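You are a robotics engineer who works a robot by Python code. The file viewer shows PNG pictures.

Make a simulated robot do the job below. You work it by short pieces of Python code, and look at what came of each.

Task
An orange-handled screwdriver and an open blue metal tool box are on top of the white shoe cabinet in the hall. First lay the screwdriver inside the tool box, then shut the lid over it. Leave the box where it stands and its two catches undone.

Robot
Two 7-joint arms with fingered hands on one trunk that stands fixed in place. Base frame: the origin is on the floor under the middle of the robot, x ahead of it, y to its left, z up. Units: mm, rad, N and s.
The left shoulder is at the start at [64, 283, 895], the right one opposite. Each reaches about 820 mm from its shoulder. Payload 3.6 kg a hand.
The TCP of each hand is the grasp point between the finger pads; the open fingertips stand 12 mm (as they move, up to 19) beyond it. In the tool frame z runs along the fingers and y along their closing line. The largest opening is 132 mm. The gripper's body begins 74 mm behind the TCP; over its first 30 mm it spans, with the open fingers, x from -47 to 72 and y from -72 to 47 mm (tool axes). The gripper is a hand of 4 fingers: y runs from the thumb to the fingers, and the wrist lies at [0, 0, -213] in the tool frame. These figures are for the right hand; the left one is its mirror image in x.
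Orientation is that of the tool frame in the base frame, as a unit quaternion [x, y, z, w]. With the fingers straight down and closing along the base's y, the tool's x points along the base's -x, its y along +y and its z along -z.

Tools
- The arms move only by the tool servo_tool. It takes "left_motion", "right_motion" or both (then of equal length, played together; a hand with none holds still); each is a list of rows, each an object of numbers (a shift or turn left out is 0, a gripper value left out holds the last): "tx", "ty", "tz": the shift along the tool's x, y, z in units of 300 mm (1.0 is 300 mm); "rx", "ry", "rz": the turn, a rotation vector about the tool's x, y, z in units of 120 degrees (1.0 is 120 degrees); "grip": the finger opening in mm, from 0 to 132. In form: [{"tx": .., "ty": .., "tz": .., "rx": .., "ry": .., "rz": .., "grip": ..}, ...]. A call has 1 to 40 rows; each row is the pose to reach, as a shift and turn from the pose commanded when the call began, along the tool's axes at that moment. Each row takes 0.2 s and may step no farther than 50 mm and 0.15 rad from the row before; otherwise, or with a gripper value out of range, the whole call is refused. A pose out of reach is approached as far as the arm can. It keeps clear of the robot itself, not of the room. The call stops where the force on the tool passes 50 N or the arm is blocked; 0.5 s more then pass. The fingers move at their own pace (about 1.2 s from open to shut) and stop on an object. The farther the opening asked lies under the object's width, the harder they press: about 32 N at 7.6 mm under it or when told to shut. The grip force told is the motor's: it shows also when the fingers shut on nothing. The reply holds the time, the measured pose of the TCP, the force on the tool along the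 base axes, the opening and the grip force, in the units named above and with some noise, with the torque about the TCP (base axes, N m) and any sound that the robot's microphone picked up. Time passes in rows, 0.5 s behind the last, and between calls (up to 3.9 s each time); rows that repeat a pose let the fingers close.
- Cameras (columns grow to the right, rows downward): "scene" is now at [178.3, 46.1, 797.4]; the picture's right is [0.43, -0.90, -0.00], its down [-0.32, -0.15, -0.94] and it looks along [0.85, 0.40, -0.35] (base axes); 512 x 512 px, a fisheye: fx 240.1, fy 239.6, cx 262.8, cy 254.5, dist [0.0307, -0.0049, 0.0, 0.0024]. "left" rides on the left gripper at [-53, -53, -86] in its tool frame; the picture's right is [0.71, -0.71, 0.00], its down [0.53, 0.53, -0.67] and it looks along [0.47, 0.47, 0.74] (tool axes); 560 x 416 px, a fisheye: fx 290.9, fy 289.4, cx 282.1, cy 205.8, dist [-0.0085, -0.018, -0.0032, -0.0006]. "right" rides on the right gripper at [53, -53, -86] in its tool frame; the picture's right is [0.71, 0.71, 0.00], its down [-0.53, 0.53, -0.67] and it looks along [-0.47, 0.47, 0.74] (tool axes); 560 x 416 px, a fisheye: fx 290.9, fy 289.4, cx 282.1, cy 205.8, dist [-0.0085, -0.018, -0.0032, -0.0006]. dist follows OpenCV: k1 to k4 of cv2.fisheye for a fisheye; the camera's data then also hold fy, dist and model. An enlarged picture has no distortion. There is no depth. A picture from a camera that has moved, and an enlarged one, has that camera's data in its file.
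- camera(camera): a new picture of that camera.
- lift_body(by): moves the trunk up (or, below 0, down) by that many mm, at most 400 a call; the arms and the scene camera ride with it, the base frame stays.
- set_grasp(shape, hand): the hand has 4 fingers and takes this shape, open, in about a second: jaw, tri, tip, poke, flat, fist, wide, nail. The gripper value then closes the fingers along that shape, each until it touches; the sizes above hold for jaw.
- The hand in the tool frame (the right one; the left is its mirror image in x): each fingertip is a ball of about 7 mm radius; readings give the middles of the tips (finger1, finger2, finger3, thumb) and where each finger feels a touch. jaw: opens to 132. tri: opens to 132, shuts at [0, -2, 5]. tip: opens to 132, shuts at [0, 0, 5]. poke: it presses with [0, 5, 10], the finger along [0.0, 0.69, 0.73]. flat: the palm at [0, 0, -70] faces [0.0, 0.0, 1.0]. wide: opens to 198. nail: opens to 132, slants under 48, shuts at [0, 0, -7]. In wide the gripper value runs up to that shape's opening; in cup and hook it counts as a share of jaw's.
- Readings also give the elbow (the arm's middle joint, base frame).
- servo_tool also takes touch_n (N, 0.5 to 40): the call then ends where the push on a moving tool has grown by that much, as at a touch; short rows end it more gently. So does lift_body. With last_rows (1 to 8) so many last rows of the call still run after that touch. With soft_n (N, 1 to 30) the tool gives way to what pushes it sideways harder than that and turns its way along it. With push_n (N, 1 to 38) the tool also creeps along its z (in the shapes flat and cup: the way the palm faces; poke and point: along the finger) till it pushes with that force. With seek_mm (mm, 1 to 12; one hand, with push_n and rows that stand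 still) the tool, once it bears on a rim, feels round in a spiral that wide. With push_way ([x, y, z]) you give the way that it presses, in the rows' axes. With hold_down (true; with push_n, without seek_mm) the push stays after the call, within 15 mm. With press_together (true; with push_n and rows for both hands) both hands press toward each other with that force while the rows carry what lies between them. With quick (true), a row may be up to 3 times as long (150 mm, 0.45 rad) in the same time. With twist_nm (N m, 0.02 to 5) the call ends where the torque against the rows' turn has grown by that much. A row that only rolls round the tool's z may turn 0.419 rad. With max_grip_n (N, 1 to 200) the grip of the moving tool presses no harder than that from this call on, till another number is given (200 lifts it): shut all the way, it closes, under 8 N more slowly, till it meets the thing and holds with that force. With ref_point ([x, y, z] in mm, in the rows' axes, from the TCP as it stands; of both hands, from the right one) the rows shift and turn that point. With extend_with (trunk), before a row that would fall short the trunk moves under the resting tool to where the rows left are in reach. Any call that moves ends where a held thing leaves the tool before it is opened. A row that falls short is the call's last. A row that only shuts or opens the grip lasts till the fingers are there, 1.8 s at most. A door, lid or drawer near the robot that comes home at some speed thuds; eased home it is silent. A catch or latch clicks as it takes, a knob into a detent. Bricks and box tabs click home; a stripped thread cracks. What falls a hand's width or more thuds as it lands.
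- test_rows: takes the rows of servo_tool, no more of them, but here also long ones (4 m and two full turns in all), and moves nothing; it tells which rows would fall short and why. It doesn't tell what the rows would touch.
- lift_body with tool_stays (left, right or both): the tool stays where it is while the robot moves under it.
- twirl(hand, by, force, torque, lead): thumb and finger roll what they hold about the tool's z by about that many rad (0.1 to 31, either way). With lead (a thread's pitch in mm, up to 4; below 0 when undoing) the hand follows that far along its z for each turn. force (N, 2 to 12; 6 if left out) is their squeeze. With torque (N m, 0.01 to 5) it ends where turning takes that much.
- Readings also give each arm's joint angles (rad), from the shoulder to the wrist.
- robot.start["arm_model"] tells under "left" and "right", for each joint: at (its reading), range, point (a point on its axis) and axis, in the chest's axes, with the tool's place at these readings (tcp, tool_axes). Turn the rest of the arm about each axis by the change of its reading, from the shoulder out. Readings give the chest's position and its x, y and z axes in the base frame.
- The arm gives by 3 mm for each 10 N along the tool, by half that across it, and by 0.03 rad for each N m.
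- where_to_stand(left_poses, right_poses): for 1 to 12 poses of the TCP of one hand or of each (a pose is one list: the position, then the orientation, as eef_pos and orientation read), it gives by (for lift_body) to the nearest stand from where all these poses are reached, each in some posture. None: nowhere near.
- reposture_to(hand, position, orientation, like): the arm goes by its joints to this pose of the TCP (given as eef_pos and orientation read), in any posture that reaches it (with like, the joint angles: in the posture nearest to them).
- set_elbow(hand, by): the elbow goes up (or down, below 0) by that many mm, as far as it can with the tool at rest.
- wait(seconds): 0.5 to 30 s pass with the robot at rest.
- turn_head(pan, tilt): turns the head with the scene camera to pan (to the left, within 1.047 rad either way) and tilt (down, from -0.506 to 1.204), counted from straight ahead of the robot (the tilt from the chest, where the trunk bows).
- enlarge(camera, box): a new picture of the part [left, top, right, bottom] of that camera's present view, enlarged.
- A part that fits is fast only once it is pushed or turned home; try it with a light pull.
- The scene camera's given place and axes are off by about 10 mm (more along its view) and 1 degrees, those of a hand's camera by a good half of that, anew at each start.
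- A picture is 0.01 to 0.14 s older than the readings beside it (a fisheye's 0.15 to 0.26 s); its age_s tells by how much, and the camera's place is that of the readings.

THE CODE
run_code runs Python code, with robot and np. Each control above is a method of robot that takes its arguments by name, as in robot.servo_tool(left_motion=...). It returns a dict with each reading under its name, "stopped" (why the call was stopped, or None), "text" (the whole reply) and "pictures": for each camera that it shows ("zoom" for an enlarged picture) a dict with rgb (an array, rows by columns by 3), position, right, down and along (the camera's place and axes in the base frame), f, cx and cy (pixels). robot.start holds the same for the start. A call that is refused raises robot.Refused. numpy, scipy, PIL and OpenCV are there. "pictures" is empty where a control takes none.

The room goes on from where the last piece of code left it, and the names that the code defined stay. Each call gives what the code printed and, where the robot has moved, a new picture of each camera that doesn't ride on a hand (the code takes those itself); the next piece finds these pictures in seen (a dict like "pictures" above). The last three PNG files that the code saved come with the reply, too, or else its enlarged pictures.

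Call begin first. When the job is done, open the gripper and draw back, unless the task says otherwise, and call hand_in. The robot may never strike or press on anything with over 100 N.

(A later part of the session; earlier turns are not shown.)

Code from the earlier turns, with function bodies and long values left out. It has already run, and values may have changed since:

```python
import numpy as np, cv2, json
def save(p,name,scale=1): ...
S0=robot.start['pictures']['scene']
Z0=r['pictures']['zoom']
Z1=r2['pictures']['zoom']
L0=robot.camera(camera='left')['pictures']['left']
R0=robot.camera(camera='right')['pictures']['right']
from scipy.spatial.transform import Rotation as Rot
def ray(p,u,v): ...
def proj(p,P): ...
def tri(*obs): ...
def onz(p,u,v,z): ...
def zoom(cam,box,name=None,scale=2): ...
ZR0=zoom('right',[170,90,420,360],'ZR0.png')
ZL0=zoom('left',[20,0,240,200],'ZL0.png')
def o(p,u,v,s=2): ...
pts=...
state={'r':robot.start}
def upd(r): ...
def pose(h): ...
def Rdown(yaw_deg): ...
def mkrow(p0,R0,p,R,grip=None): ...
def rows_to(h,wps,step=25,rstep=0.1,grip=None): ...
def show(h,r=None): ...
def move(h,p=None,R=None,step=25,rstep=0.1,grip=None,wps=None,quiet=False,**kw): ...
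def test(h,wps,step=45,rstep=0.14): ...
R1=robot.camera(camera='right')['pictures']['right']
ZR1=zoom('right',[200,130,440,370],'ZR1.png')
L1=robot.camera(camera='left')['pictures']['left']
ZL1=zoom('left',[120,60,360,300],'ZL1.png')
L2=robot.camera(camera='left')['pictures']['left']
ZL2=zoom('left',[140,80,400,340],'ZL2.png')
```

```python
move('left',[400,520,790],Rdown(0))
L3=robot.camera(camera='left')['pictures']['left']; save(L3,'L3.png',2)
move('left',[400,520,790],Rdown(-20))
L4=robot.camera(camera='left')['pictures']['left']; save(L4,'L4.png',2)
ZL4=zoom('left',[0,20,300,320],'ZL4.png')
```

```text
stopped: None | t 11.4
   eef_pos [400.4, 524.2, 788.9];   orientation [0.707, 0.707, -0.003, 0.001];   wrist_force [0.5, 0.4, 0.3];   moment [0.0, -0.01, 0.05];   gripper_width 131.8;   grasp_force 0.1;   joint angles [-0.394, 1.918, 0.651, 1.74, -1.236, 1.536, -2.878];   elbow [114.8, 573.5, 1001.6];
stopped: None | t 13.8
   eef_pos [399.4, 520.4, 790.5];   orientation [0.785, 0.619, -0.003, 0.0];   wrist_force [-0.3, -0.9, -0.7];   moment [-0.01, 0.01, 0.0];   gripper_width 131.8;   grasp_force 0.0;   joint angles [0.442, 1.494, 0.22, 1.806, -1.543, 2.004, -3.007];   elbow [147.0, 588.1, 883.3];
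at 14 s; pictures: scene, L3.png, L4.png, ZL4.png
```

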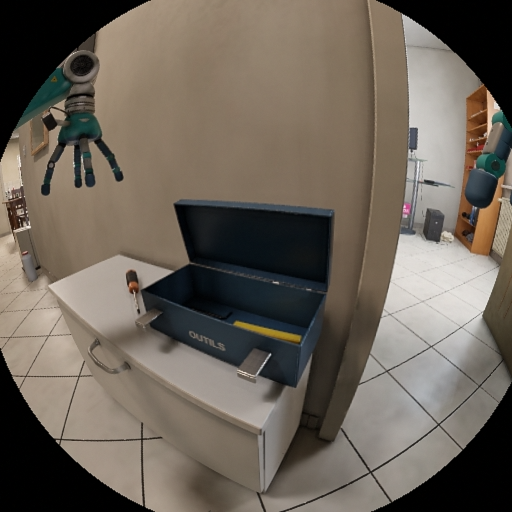

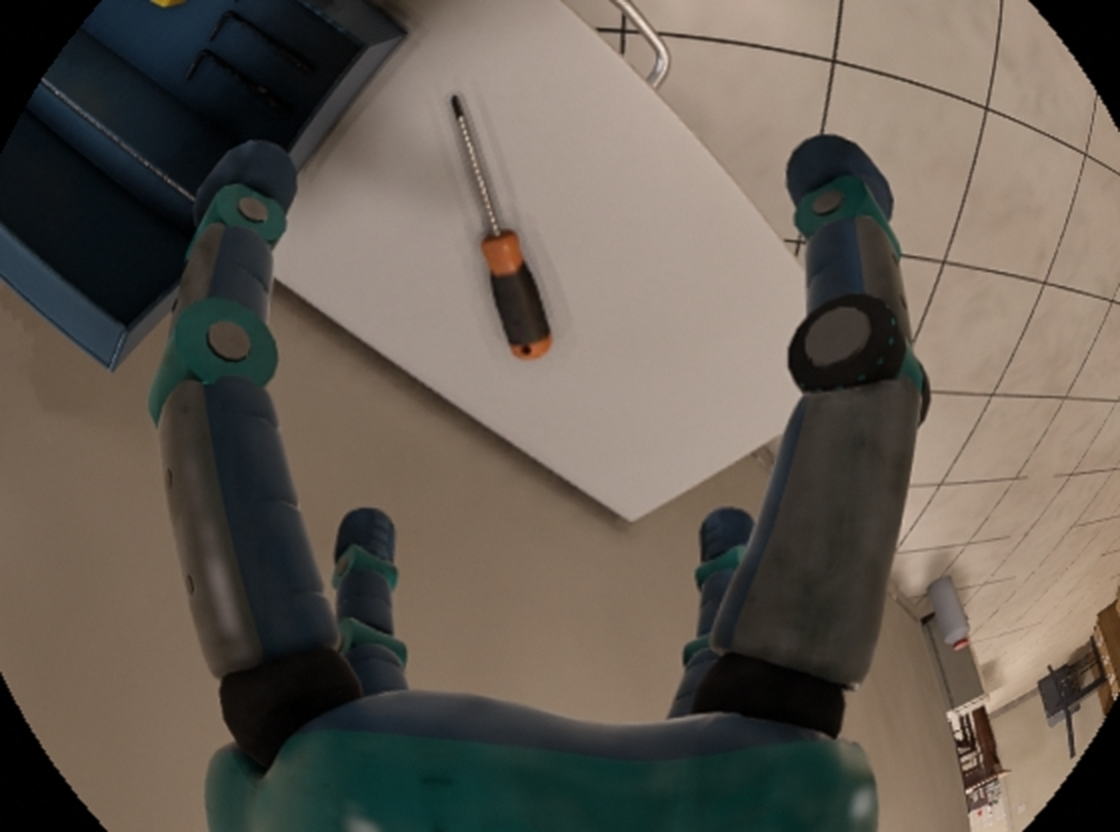

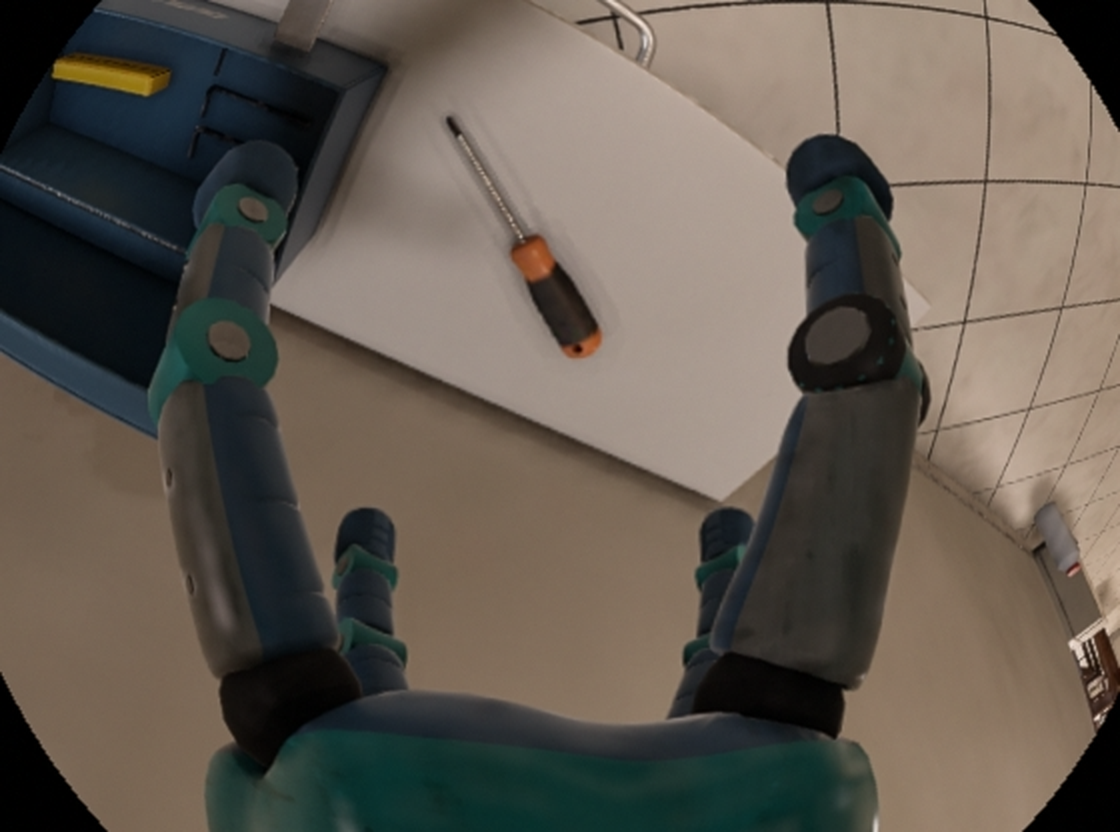

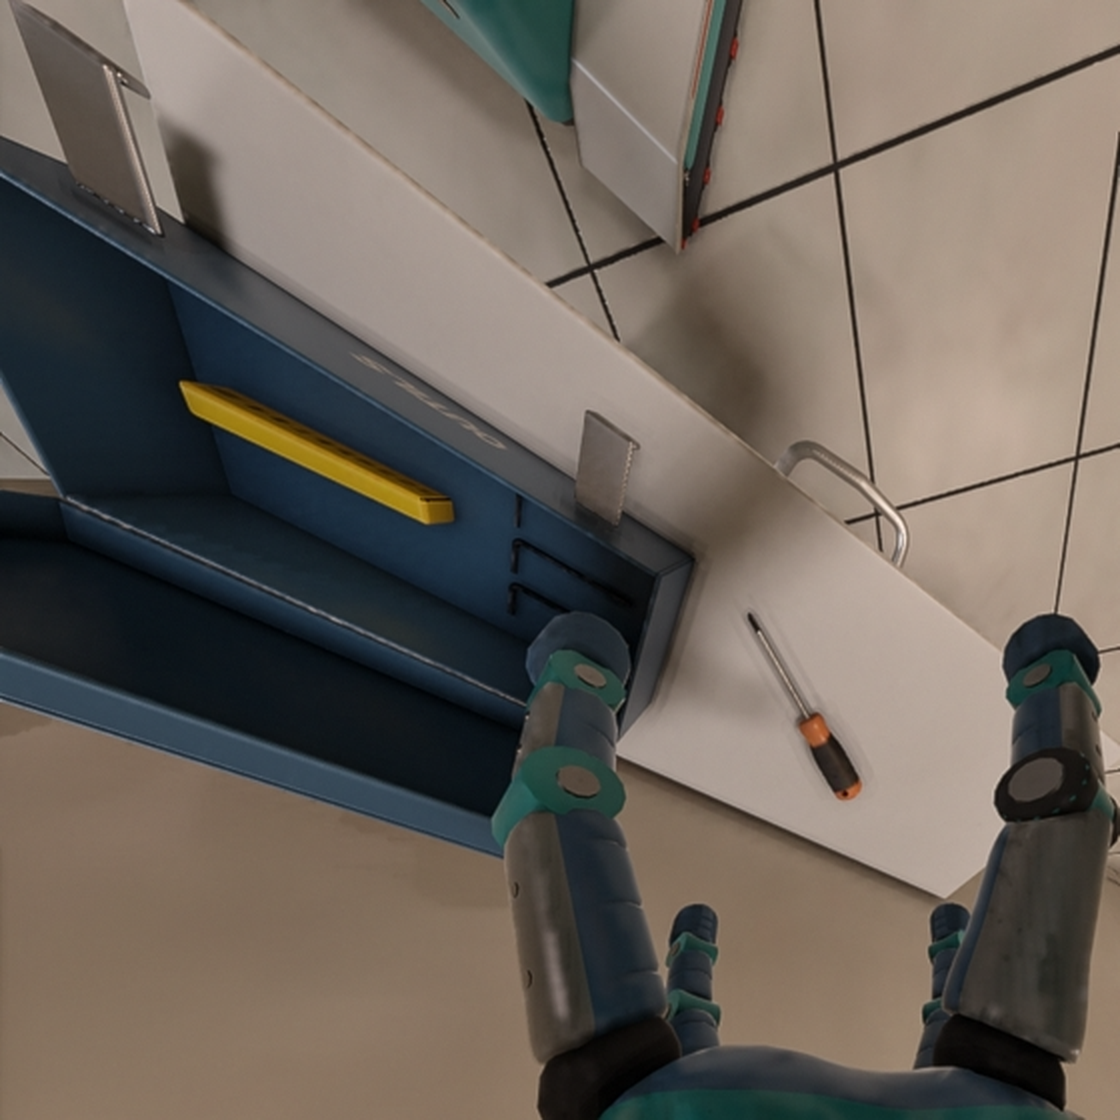

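```python
from scipy.optimize import least_squares
for p in (Z0,Z1,S0): p['cam']='scene'
for p in (L0,L1,L2,L3,L4,ZL0,ZL1,ZL2,ZL4): p['cam']='left'
for p in (R0,R1,ZR0,ZR1): p['cam']='right'
pts['rimFL']+= [o(ZL1,419,285),o(ZL2,803,514),o(ZL4,657,575)]
pts['rimBL']+= [o(ZL2,556,682)]
pts['rimFR']+= [o(ZR1,582,315),o(L2,297,109)]
pts['rimBR']+= [o(ZR1,320,488),o(ZL4,63,496)]
pts['botFR']+= [o(ZR1,550,181),o(L2,344,79)]
pts['botFL']+= [o(ZL1,486,183),o(ZL2,779,392),o(ZL4,695,559),o(L3,408,33)]
pts['lidL_in']+= [o(ZL2,599,967),o(L3,126,330)]
pts['lidL_out']+= [o(ZL2,553,1004),o(L3,111,371)]
pts['lidR_in']=[o(Z0,866,140),o(ZR1,374,793),o(L2,94,391)]
pts['lidR_out']=[o(Z0,877,124),o(ZR1,323,829),o(L2,84,424)]
pts['cabBL']+= [o(ZL1,905,1012),o(L3,631,521),o(ZL4,944,897)]
pts['cabFR']=[o(Z0,668,822),o(ZR1,733,82),o(R0,637,155)]
pts['sd_tip']+= [o(ZL1,587,324),o(ZL2,827,470),o(ZL4,750,613),o(L3,454,95)]
pts['sd_neck']+= [o(ZL1,675,577),o(ZL2,852,629),o(ZL4,808,717),o(L3,498,236)]
pts['sd_hole']+= [o(ZL1,724,761),o(ZL2,866,758),o(ZL4,845,794),o(L3,527,350)]
pts['catchL']+=[o(ZL2,839,338),o(ZL4,637,446)]
pts['catchR']+=[o(ZR1,735,252)]
pts['key1end']=[o(ZL0,975,281),o(ZL1,254,324),o(ZL2,584,477),o(ZR0,697,560)]
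pts['key2end']=[o(ZL0,1043,361),o(ZL1,293,243),o(ZL2,630,427),o(ZR0,740,524)]
pts['key1short']=[o(ZL2,392,397),o(ZR0,555,499),o(ZR1,586,503),o(ZL4,511,613)]
pts['key2short']=[o(ZL2,442,348),o(ZR0,604,464),o(ZR1,638,473),o(ZL4,514,571)]
pts['rulerLB']=[o(ZL2,369,297),o(ZR0,570,443),o(ZR1,620,463),o(ZL4,428,525)]
def corr(p,c):
    M=np.c_[p['right'],p['down'],p['along']]
    U,_,Vt=np.linalg.svd(M);M=U@Vt
    M2=M@Rot.from_rotvec(c[3:]).as_matrix()
    q=dict(p);q['position']=p['position']+M@c[:3];q['right'],q['down'],q['along']=M2.T
    return q
cams=['scene','left','right']
def BA(pts,extra=None):
    names=list(pts)
    x0=np.r_[np.zeros(18),np.concatenate([tri(*pts[k])[0] for k in names])]
    def res(x):
        C={c:x[6*i:6*i+6] for i,c in enumerate(cams)}; cache={}; out=[]
        X=dict(zip(names,x[18:].reshape(-1,3)))
        for k in names:
            for p,u,v in pts[k]:
                if id(p) not in cache: cache[id(p)]=corr(p,C[p['cam']])
                oo,d=ray(cache[id(p)],u,v); w=X[k]-oo
                out+=list(np.cross(w/np.linalg.norm(w),d)/0.0025)
        for c,sp,sr in (('scene',8,0.012),('left',4,0.007),('right',4,0.007)):
            out+=list(C[c][:3]/sp)+list(C[c][3:]/sr)
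        if extra: out+=extra(X)
        return np.array(out)
    s=least_squares(res,x0,loss='soft_l1',x_scale='jac')
    C={c:s.x[6*i:6*i+6] for i,c in enumerate(cams)}
    X=dict(zip(names,s.x[18:].reshape(-1,3)))
    for c in cams: print(c,C[c][:3].round(1),np.degrees(C[c][3:]).round(2))
    for k in names:
        print(k,X[k].round(1),[round(float(np.linalg.norm(np.cross(X[k]-(rr:=ray(corr(p,C[p['cam']]),u,v))[0],rr[1]))),1) for p,u,v in pts[k]])
    return C,X
C,X=BA(pts)
```

```text
scene [ 3.6 -0.7 32.2] [-0.98 -0.56 -0.55]
left [ 3.7 -3.9 -7.4] [-0.17  0.39 -0.02]
right [1.1 2.3 2.3] [ 0.05 -0.08  0.39]
rimFL [422.5 406.9 579.9] [0.9, 0.6, 0.5, 0.8, 0.4, 2.0]
rimBL [562.3 408.  579.1] [0.4, 0.5, 0.3, 0.4]
rimFR [422.4 110.1 582.9] [0.2, 0.6, 0.3, 0.3]
rimBR [560.1 109.1 583.5] [0.4, 0.3, 1.1, 0.4]
botFR [421.9 108.2 500.4] [0.5, 0.2, 0.9, 1.0]
botFL [422.6 408.5 495.9] [0.3, 0.5, 1.0, 1.1, 1.4, 6.9]
lidL_in [537.3 413.1 715.6] [1.3, 0.5, 0.7, 0.2]
lidL_out [560.3 414.  720.6] [1.2, 0.6, 1.1, 0.2]
cabBL [648.8 886.6 484.1] [0.6, 0.5, 0.3, 2.7, 3.1]
cabFR [343.  122.9 496.9] [0.6, 2.2, 3.5]
sd_tip [435.5 461.1 496.5] [2.4, 0.4, 1.0, 1.2, 1.2, 6.5]
sd_neck [489.4 550.5 503.5] [0.2, 1.0, 0.6, 0.1, 2.1, 6.9]
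sd_hole [538.8 626.2 521.7] [0.3, 0.7, 0.1, 1.0, 1.3, 5.5]
catchL [372.8 371.2 554.1] [0.3, 1.5, 0.6, 0.6]
catchR [373.1 144.8 560.3] [0.1, 0.2, 0.2]
lidR_in [531.1 110.4 721.3] [0.4, 0.2, 0.2]
lidR_out [554.6 110.2 725.6] [0.4, 0.3, 0.6]
key1end [514.9 378.9 501.9] [0.3, 0.5, 0.3, 1.3]
key2end [480.6 374.  501. ] [0.4, 0.4, 0.4, 1.6]
key1short [539.7 287.5 503. ] [0.6, 0.7, 0.9, 0.4]
key2short [505.  287.5 502.5] [0.9, 0.6, 0.6, 0.2]
rulerLB [493.4 247.1 527.2] [0.4, 0.5, 1.0, 0.6]
at 14 s; pictures: none, as the robot has not moved
```

```python
AM=robot.start['arm_model']
def fk(h,q,r=None,full=False):
    r=r or state['r']; m=AM[h]
    T=np.eye(4); pts_=[]
    for i in range(7):
        a=np.array(m['axis'][i]);a=a/np.linalg.norm(a);p=np.array(m['point'][i])
        pts_.append((T@np.r_[p,1])[:3])
        Rm=Rot.from_rotvec(a*(q[i]-m['at'][i])).as_matrix()
        Ti=np.eye(4);Ti[:3,:3]=Rm;Ti[:3,3]=p-Rm@p; T=T@Ti
    Cp=np.array(r['chest position']);Cr=np.array(r['chest axes']).T
    tcp=Cp+Cr@(T@np.r_[m['tcp'],1])[:3]; Rt=Rot.from_matrix(Cr@T[:3,:3]@np.array(m['tool_axes']).T)
    if full: return tcp,Rt,[Cp+Cr@p for p in pts_]
    return tcp,Rt
def ik(h,p,R,q0,w=0.5):
    rg=np.array(AM[h]['range']); q0=np.clip(q0,rg[:,0]+1e-3,rg[:,1]-1e-3)
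    def f(q):
        t,Rt=fk(h,q); return np.r_[t-p,200*(Rt.inv()*R).as_rotvec(),w*(q-q0)]
    s=least_squares(f,q0,bounds=(rg[:,0],rg[:,1])); return s.x,np.linalg.norm(s.fun[:6])
r=upd(robot.wait(seconds=0.5)); print(r['text'])
q=np.array(r['left_joint angles']); t,Rt=fk('left',q); print(t,Rt.as_quat())
for nm,p,R in (('pre',[330,520,760],Rdown(-10)),('above',[510,585,620],Rdown(-32)),('grasp',[510,585,512],Rdown(-32)),('overbox',[480,290,680],Rdown(0)),('inbox',[485,290,518],Rdown(0))):
    for q0 in ([0.2,1.5,0.4,1.8,1.7,-1.7,0.2],[0.2,1.5,0.4,1.8,-1.4,1.7,-2.8],[0.2,1.5,0.4,1.8,-1.4,1.7,2.8]):
        qq,e=ik('left',np.array(p),R,np.array(q0)); print(nm,qq.round(2),round(e,1),fk('left',qq,full=True)[2][3].round())
```

```text
clock: 14.3
left_eef_pos: [399.9, 519.8, 791.1]
left_orientation: [0.785, 0.619, -0.003, 0.0]
left_wrist_force: [-0.7, -0.3, -0.1]
left_mean force: [-0.29, 0.0, 0.21]
left_moment: [0.03, 0.0, 0.0]
left_gripper_width: 131.8
left_grasp_force: 0.0
left_shape: jaw
left_fingertips: [[-73.1, -0.1, 5.2], [-0.1, 72.5, 4.4], [72.5, 0.1, 5.1], [0.2, -73.3, 5.5]]
left_joint angles: [0.44, 1.494, 0.22, 1.806, -1.543, 2.002, -3.007]
left_elbow: [147.0, 588.1, 883.3]
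right_eef_pos: [349.3, -81.6, 789.4]
right_orientation: [-0.001, 1.0, 0.0, -0.001]
right_wrist_force: [-0.4, -0.1, -1.1]
right_mean force: [-0.19, 0.43, 0.0]
right_moment: [0.03, -0.01, 0.03]
right_gripper_width: 131.9
right_grasp_force: 0.1
right_shape: jaw
right_fingertips: [[72.5, -0.2, 4.7], [0.1, 72.7, 4.2], [-71.9, 0.0, 5.1], [-0.1, -73.2, 4.9]]
right_joint angles: [1.796, 0.766, -1.068, 2.154, 1.812, -1.696, 0.23]
right_elbow: [384.9, -363.8, 958.0]
trunk travel left (down, up): [-179.0, 497.0]
chest position: [45.8, 1.1, 897.8]
chest axes: [[0.9762, 0.0002, -0.2169], [-0.0002, 1.0, -0.0001], [0.2169, 0.0001, 0.9762]]
head pan, tilt: [0.443, 0.356]
[398.28981284 520.42281726 790.82332176] [ 7.85268797e-01  6.19151773e-01 -1.97710230e-03  2.98492296e-04]
pre [-0.06  1.42  0.64  2.04  1.61 -1.96  0.22] 0.0 [ 73. 595. 863.]
pre [-0.06  1.43  0.64  2.04 -1.53  1.96 -2.92] 0.0 [ 73. 595. 864.]
pre [-1.15  1.69  1.32  1.87 -1.22  1.47  3.  ] 38.5 [ 43. 583. 988.]
above [ 0.76  1.18 -0.27  1.18  1.18 -1.69 -0.6 ] 0.0 [224. 546. 810.]
above [ 2.06  1.46 -2.53  1.66 -1.58  0.69 -3.  ] 74.1 [ 247.  528. 1012.]
above [ 0.75  1.17 -0.24  1.18 -1.98  1.7   2.53] 0.0 [225. 544. 807.]
grasp [ 0.71  1.03 -0.33  1.    1.09 -1.48 -0.69] 0.0 [230. 523. 765.]
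grasp [ 1.72  1.29 -2.44  1.48 -1.58  0.46 -3.  ] 64.6 [289. 515. 950.]
grasp [ 0.71  1.02 -0.3   1.   -2.07  1.49  2.45] 0.0 [230. 521. 762.]
overbox [ 0.97  0.91 -0.45  1.9   1.24 -2.01  0.9 ] 0.0 [293. 480. 780.]
overbox [ 0.97  0.91 -0.45  1.9  -1.9   2.01 -2.24] 0.0 [293. 480. 780.]
overbox [ 2.25  1.07 -2.57  1.62 -0.41  0.84  3.  ] 85.5 [ 320.  431. 1059.]
inbox [ 0.71  0.71 -0.48  1.7   0.86 -1.77  0.67] 0.0 [247. 450. 693.]
inbox [ 0.72  0.73 -0.51  1.7  -2.26  1.75 -2.46] 0.0 [249. 454. 698.]
inbox [ 1.9   0.87 -2.57  1.55 -0.32  0.44  3.  ] 59.5 [370. 404. 964.]
at 14 s; pictures: scene
```

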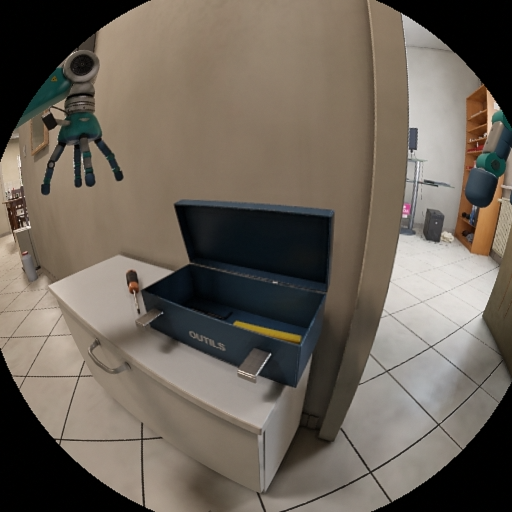

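```python
def cp(p): return corr(p,C[p['cam']])
def onz2(p,u,v,z,s=2):
    _,uu,vv=o(p,u,v,s); return onz(cp(p),uu,vv,z)
print('back edge',onz2(ZL1,195,585,497),onz2(ZL1,905,1012,497),onz2(ZR1,238,441,497),onz2(ZL0,630,10,497))
print('front edge',onz2(ZL1,680,10,497),onz2(ZL1,1110,500,497),onz2(ZL2,700,10,497))
for tgt in ([260,560,740],[280,600,720],[240,600,720]):
    qa,e=ik('left',np.array(tgt),Rdown(-10),np.array([0.2,1.5,0.4,1.8,-1.4,1.7,-2.8]))
    qb,e2=ik('left',np.array(tgt),Rdown(-10),qa*[1,1,1,1,1,-1,1]+[0,0,0,0,np.pi,0,np.pi])
    print(tgt,qa.round(2),e,qb.round(2),e2)
    print(np.array([fk('left',qa+(qb-qa)*s)[0].round() for s in np.linspace(0,1,9)]))
```

```text
back edge [639.1 415.9 497. ] [636.5 870.6 497. ] [638.3 123.  497. ] [641.2 424.2 497. ]
front edge [341.2 419.8 497. ] [344.1 649.4 497. ] [342.8 268.8 497. ]
[260, 560, 740] [-0.43  1.29  0.95  2.14 -1.58  1.95 -3.  ] 16.239632234689992 [-0.44  1.26  0.97  2.11  1.56 -1.95  0.03] 0.00022683102953399638
[[ 262.  551.  741.]
 [ 333.  450.  778.]
 [ 386.  392.  878.]
 [ 426.  416.  984.]
 [ 456.  507. 1030.]
 [ 467.  602.  987.]
 [ 441.  645.  882.]
 [ 369.  618.  780.]
 [ 260.  560.  740.]]
[280, 600, 720] [-0.78  1.47  0.99  2.03 -1.58  1.61 -3.  ] 35.57122919777698 [-0.76  1.44  0.99  1.92  1.63 -1.62 -0.11] 0.0005926008912326264
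[[283. 582. 719.]
 [352. 493. 743.]
 [417. 449. 819.]
 [468. 475. 901.]
 [495. 556. 938.]
 [487. 643. 909.]
 [442. 688. 832.]
 [369. 667. 753.]
 [280. 600. 720.]]
[240, 600, 720] [-0.99  1.4   1.14  2.13 -1.58  1.57 -3.  ] 40.18210189665291 [-0.96  1.35  1.13  2.01  1.65 -1.57 -0.15] 0.0006977109221353266
[[246. 581. 718.]
 [314. 494. 740.]
 [381. 452. 812.]
 [433. 479. 890.]
 [458. 559. 927.]
 [446. 645. 900.]
 [399. 690. 827.]
 [325. 669. 751.]
 [240. 600. 720.]]
at 14 s; pictures: none, as the robot has not moved
```

```python
move('left',[290,530,770],Rdown(0))
qa=np.array(state['r']['left_joint angles'])
qb,e2=ik('left',np.array([290,530,770]),Rdown(0),qa*[1,1,1,1,1,-1,1]+[0,0,0,0,np.pi,0,np.pi])
print(qb.round(2),e2)
path=np.array([fk('left',qa+(qb-qa)*s)[0].round() for s in np.linspace(0,1,9)]);print(path)
if path[:,0].max()<520:
    try:
        r=upd(robot.reposture_to(hand='left',position=[290,530,770],orientation=[float(v) for v in Rdown(0).as_quat()],like=[float(v) for v in qb])); show('left')
    except robot.Refused as ex: print('refused',ex)
```

```text
stopped: None | t 15.8
   eef_pos [289.9, 528.1, 770.0];   orientation [0.707, 0.707, 0.006, 0.003];   wrist_force [-0.5, -0.3, -1.4];   moment [0.01, -0.01, -0.01];   gripper_width 131.8;   grasp_force 0.0;   joint angles [-0.312, 1.382, 0.92, 2.115, -1.482, 1.969, -2.786];   elbow [29.4, 592.8, 868.6];
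[-0.31  1.39  0.91  2.11  1.66 -1.97  0.35] 2.656488740804877e-05
[[ 290.  529.  772.]
 [ 350.  420.  812.]
 [ 393.  357.  915.]
 [ 432.  377. 1022.]
 [ 472.  461. 1067.]
 [ 497.  552. 1022.]
 [ 480.  593.  914.]
 [ 407.  573.  811.]
 [ 290.  530.  770.]]
stopped: None | t 22.7
   eef_pos [289.1, 530.4, 768.6];   orientation [0.706, 0.708, 0.0, -0.002];   wrist_force [0.4, -0.8, 0.4];   moment [-0.01, -0.02, 0.02];   gripper_width 131.8;   grasp_force 0.1;   joint angles [-0.459, 1.445, 1.004, 2.096, 1.707, -1.89, 0.344];   elbow [21.5, 591.8, 891.0];
at 23 s; pictures: scene
```

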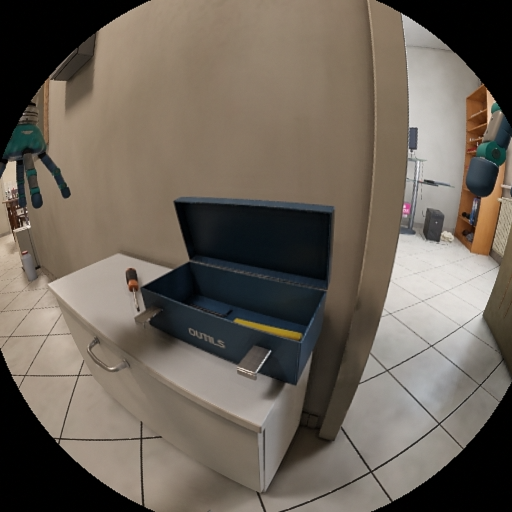

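```python
def grip(h,g,n=1,**kw):
    r=upd(robot.servo_tool(**{h+'_motion':[{'grip':float(g)}]*n},**kw)); return r
move('left',[370,420,720],Rdown(0))
r=upd(robot.set_grasp(shape='tri',hand='left')); r=grip('left',48); print(r['left_fingertips'])
Htri=zoom('scene',[10,60,210,260],'Htri.png')
r=upd(robot.set_grasp(shape='tip',hand='left')); print(r['left_fingertips']); r=grip('left',48); print(r['left_fingertips'])
Htip=zoom('scene',[10,60,210,260],'Htip.png')
L5=robot.camera(camera='left')['pictures']['left']; save(L5,'L5.png',2); L5['cam']='left'
show('left')
```

```text
stopped: None | t 24.5
   eef_pos [369.2, 418.9, 721.8];   orientation [0.708, 0.706, 0.0, 0.0];   wrist_force [0.2, -0.5, 0.0];   moment [0.0, -0.02, -0.02];   gripper_width 131.8;   grasp_force 0.1;   joint angles [-0.548, 1.979, 0.716, 2.124, 1.845, -1.304, 0.644];   elbow [129.4, 566.4, 1006.6];
[[-27.8, -0.2, 4.9], [-0.3, 28.6, 4.9], [27.4, 0.0, 4.7], [0.1, -29.9, 5.2]]
[[-91.8, 0.3, -6.7], [0.0, 70.9, 5.9], [91.8, -0.1, -6.4], [-0.4, -71.8, 4.8]]
[[-94.1, -0.1, -6.8], [0.7, 28.5, 5.7], [94.0, -0.1, -6.7], [-0.5, -30.1, 4.4]]
stopped: None | t 30.9
   eef_pos [369.2, 419.2, 721.9];   orientation [0.708, 0.706, 0.0, 0.0];   wrist_force [0.4, -0.5, 0.2];   moment [-0.01, 0.0, -0.03];   gripper_width 45.6;   grasp_force 0.1;   joint angles [-0.546, 1.977, 0.717, 2.124, 1.843, -1.306, 0.644];   elbow [129.4, 566.4, 1006.6];
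at 31 s; pictures: scene, Htri.png, Htip.png, L5.png
```

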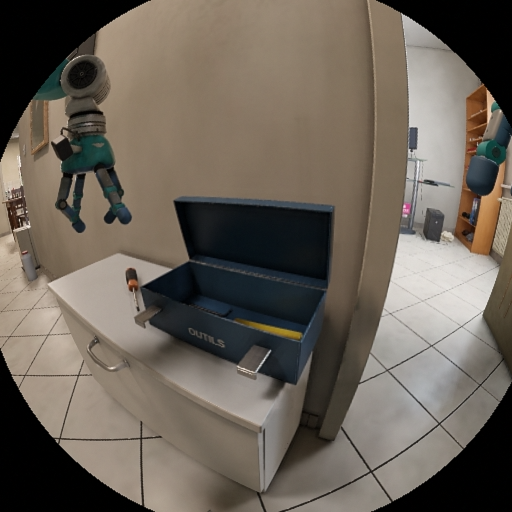

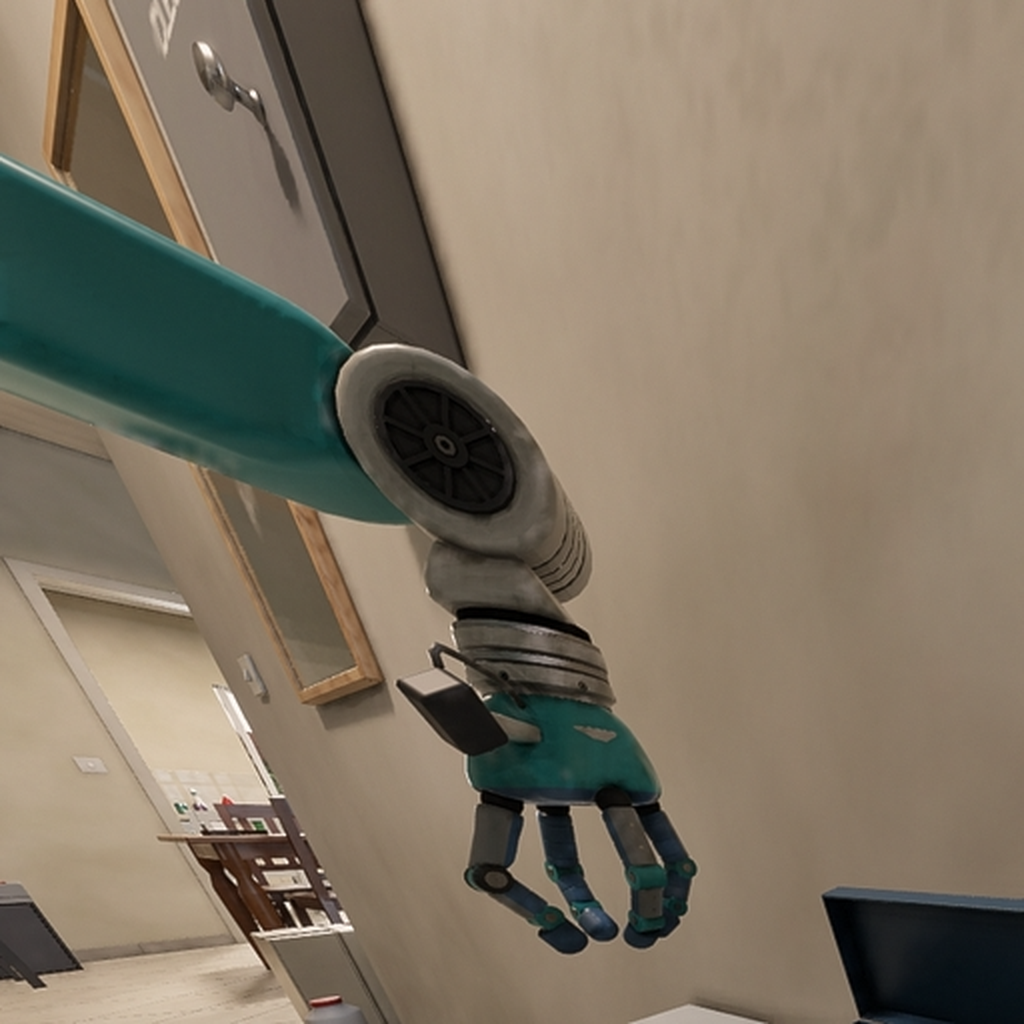

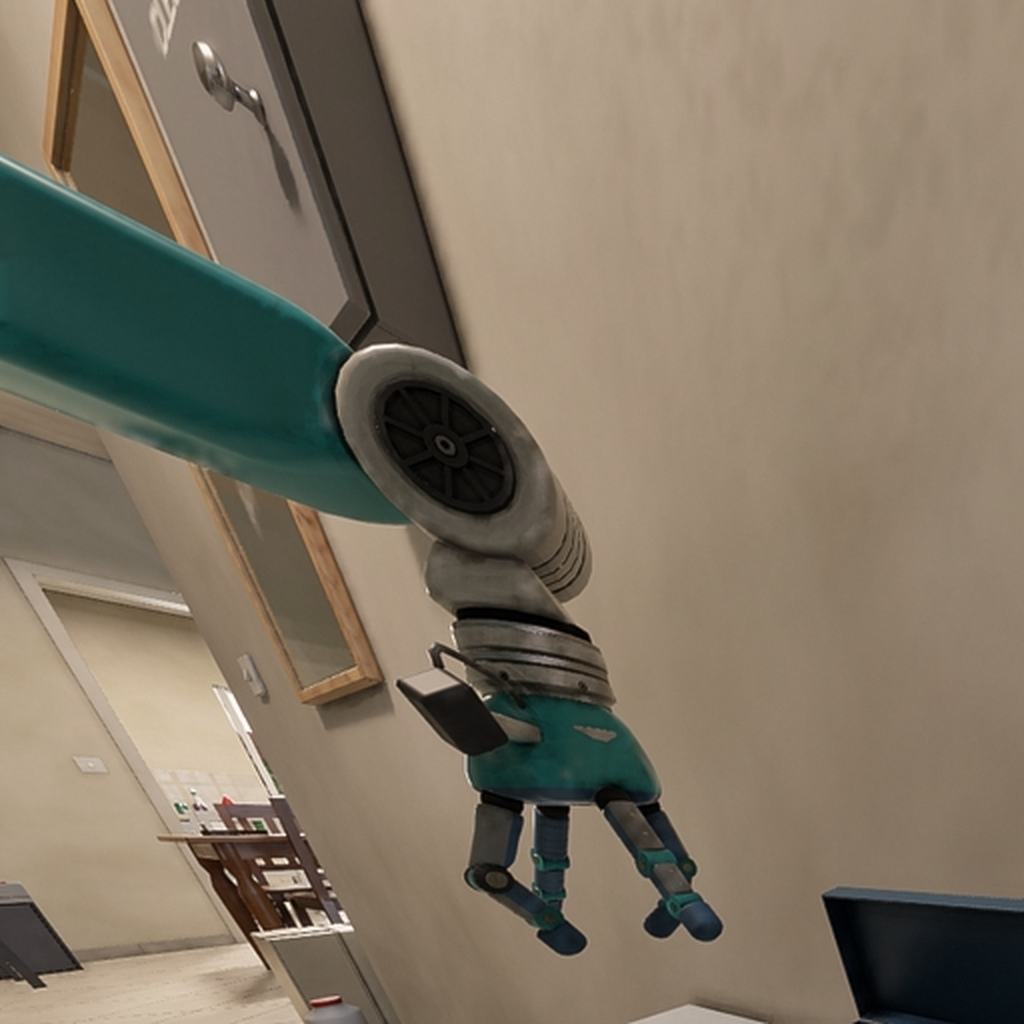

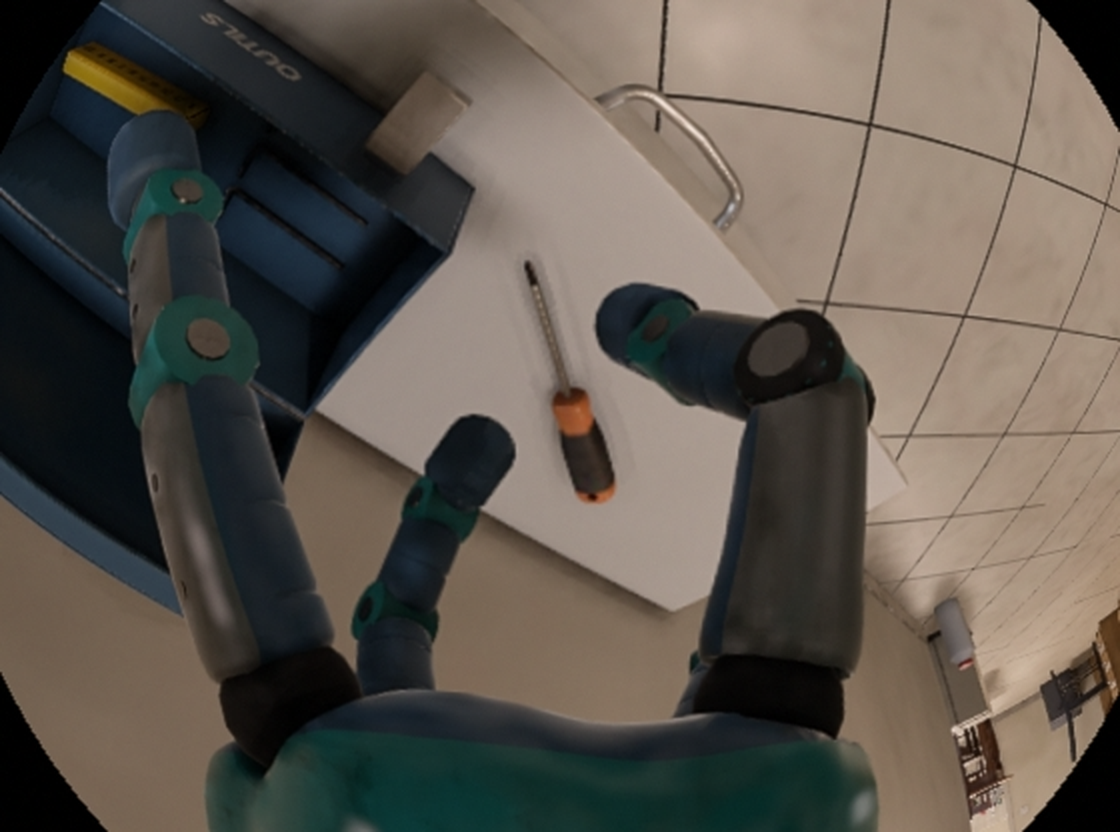

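```python
r=upd(robot.set_grasp(shape='jaw',hand='left'))
move('left',wps=[([400,360,765],Rdown(20)),([450,270,765],Rdown(45))],grip=132)
upd(robot.wait(seconds=1.0)); show('left')
L6=robot.camera(camera='left')['pictures']['left']; save(L6,'L6.png',2); L6['cam']='left'
ZL6=zoom('left',[150,0,410,260],'ZL6.png'); ZL6['cam']='left'
```

```text
stopped: None | t 34.1
   eef_pos [451.9, 269.4, 764.4];   orientation [0.382, 0.924, -0.003, 0.001];   wrist_force [0.1, -0.2, 0.5];   moment [0.0, 0.03, 0.01];   gripper_width 131.5;   grasp_force 0.1;   joint angles [-0.675, 2.553, 0.941, 1.866, 2.154, -1.169, 1.604];   elbow [246.5, 454.1, 1078.9];
stopped: None | t 35.1
   eef_pos [451.8, 269.6, 764.4];   orientation [0.384, 0.923, -0.004, 0.002];   wrist_force [-0.1, 0.2, 0.0];   moment [0.0, 0.02, 0.03];   gripper_width 131.5;   grasp_force 0.1;   joint angles [-0.674, 2.552, 0.941, 1.868, 2.154, -1.169, 1.6];   elbow [246.6, 452.4, 1077.1];
at 35 s; pictures: scene, L6.png, ZL6.png
```

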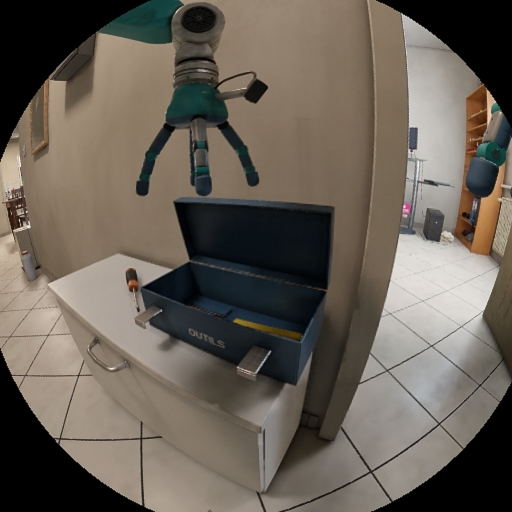

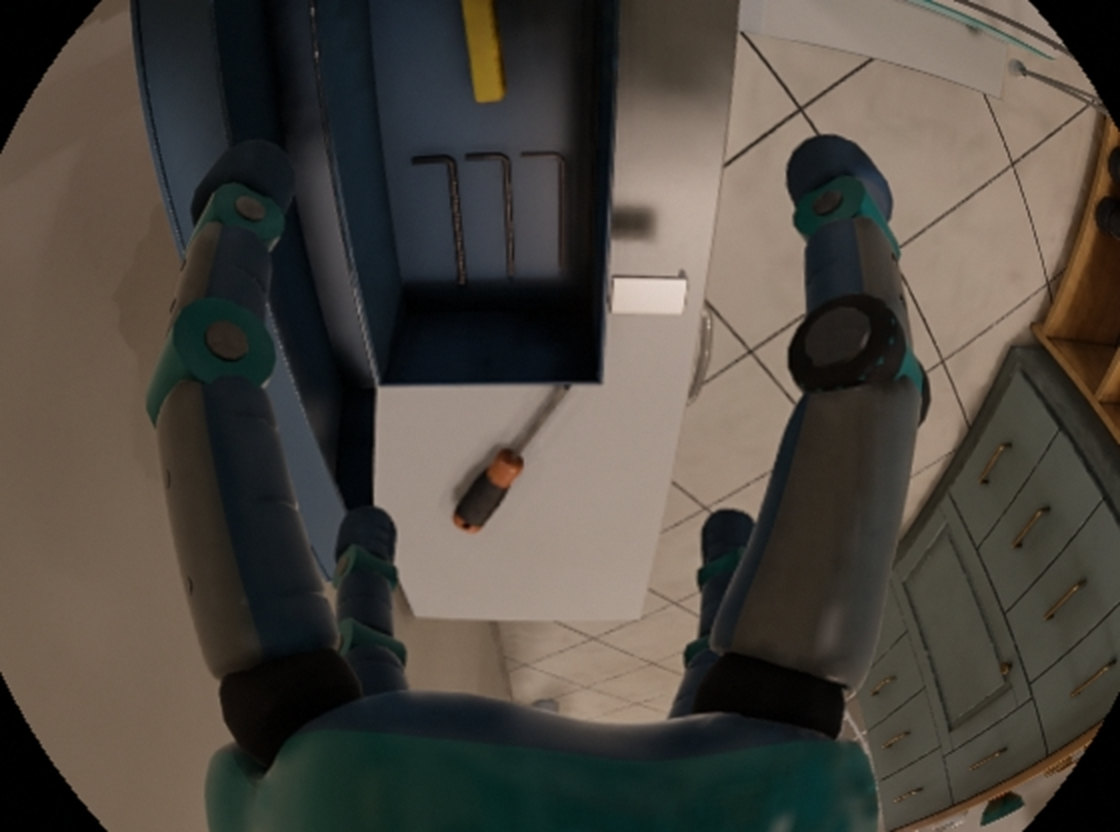

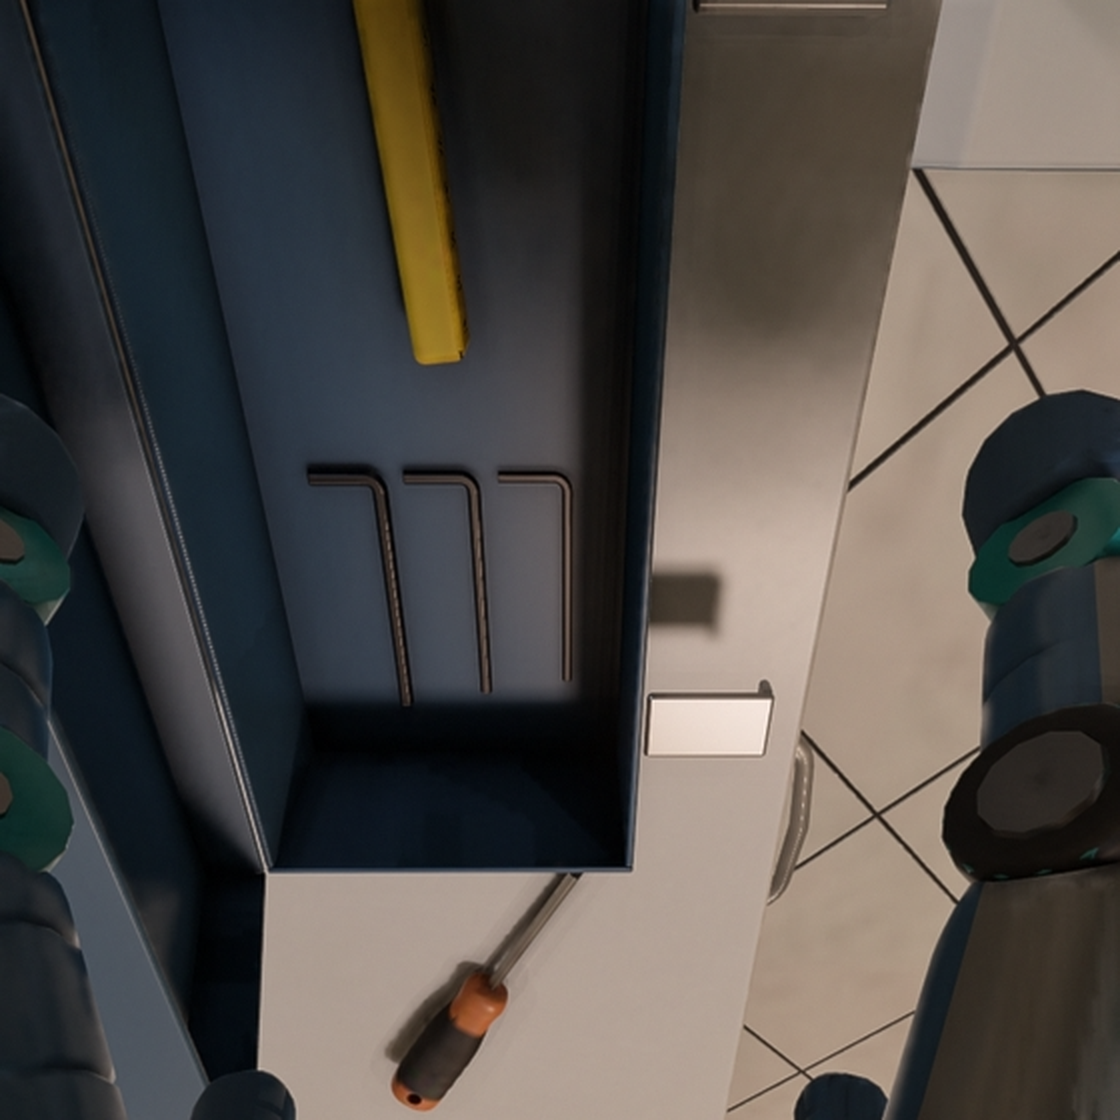

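```python
for k in pts: pts[k]=[ob for ob in pts[k] if ob[0] is not L3]
pts['rimFL']+=[o(ZL6,632,870),o(L5,449,254)]
pts['rimBL']+=[o(ZL6,270,869)]
pts['sd_neck']+=[o(ZL6,492,983),o(L5,568,394)]
pts['sd_hole']+=[o(ZL6,414,1099),o(L5,594,496)]
pts['sd_tip']+=[o(L5,528,261)]
pts['key1end']+=[o(ZL6,407,706)]
pts['key2end']+=[o(ZL6,487,692)]
pts['key1short']+=[o(ZL6,308,477)]
pts['key2short']+=[o(ZL6,404,477)]
pts['rulerLB']+=[o(ZL6,416,364)]
pts['catchL']+=[o(ZL6,766,756)]
pts['botFL']+=[o(L5,474,187)]
pts['cabBL']+=[o(L6,415,617),o(L5,673,611)]
C,X=BA(pts)
print('ruler',onz2(ZL6,416,364,527),onz2(ZL6,460,361,527),onz2(ZL6,355,5,527),onz2(ZL6,420,5,527))
print('key3',onz2(ZL6,498,477,502),onz2(ZL6,566,480,502),onz2(ZL6,567,680,502))
move('left',wps=[([440,440,765],Rdown(25)),([490,570,680],Rdown(13))],grip=100)
upd(robot.wait(seconds=1.0))
L7=robot.camera(camera='left')['pictures']['left']; save(L7,'L7.png',2); L7['cam']='left'
ZL7=zoom('left',[170,0,390,220],'ZL7.png'); ZL7['cam']='left'
```

```text
scene [ 3.6 -0.2 31.8] [-0.83 -0.69 -0.37]
left [ 3.2 -5.  -7.5] [-0.34  0.53  0.03]
right [2.3 1.6 2.7] [-0.1  -0.03  0.34]
rimFL [421.6 407.2 581.4] [0.6, 0.5, 0.3, 0.6, 0.5, 1.4, 0.5, 0.4]
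rimBL [560.  407.7 581. ] [0.2, 0.5, 0.5, 0.3, 0.7]
rimFR [421.3 110.8 583.7] [0.1, 0.4, 0.2, 0.3]
rimBR [559.6 110.7 583.4] [0.9, 0.2, 1.2, 0.7]
botFR [421.  109.2 501.3] [0.5, 0.1, 0.8, 1.0]
botFL [421.2 408.2 498.1] [0.3, 0.8, 0.9, 1.1, 0.3, 1.3]
lidL_in [530.7 406.5 719.6] [0.3, 0.2, 0.1]
lidL_out [554.2 408.6 723.7] [1.6, 0.1, 0.8]
cabBL [641.4 876.4 493. ] [0.9, 0.7, 1.5, 0.9, 1.0, 0.2]
cabFR [342.4 124.  497.7] [0.5, 2.0, 3.5]
sd_tip [434.  460.8 499.3] [2.3, 0.5, 0.9, 1.9, 0.6, 0.4]
sd_neck [487.  548.4 506.7] [0.7, 0.5, 1.8, 0.6, 0.1, 1.1, 0.8]
sd_hole [535.4 623.5 526. ] [0.1, 1.0, 0.5, 1.6, 0.6, 1.0, 1.5]
catchL [371.9 372.1 555.6] [0.4, 1.1, 1.8, 0.5, 1.4]
catchR [372.3 145.6 561. ] [0.1, 0.3, 0.3]
lidR_in [529.1 110.7 721.9] [0.3, 0.3, 0.2]
lidR_out [552.5 110.5 726.1] [0.4, 0.2, 0.3]
key1end [513.5 379.5 503.9] [0.3, 0.8, 1.1, 1.1, 1.1]
key2end [479.4 374.5 502.4] [0.7, 0.7, 0.6, 1.5, 0.4]
key1short [538.9 288.9 503.5] [0.5, 0.6, 0.9, 0.3, 0.4]
key2short [504.4 288.9 502.9] [0.7, 0.6, 0.8, 0.2, 0.5]
rulerLB [492.9 248.6 527.3] [1.0, 0.4, 1.3, 0.6, 0.5]
ruler [493.1 249.3 527. ] [479.4 248.4 527. ] [500.  169.9 527. ] [483.6 169.8 527. ]
key3 [470.9 289.5 502. ] [446.3 290.5 502. ] [445.8 369.5 502. ]
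stopped: None | t 38.4
   eef_pos [489.7, 568.9, 683.6];   orientation [0.622, 0.783, 0.0, 0.0];   wrist_force [1.0, -1.3, 1.0];   moment [-0.01, 0.0, -0.03];   gripper_width 98.6;   grasp_force 0.0;   joint angles [-1.033, 2.328, 0.742, 1.229, 2.234, -1.129, 0.131];   elbow [221.7, 521.2, 1004.9];
at 39 s; pictures: scene, L7.png, ZL7.png
```

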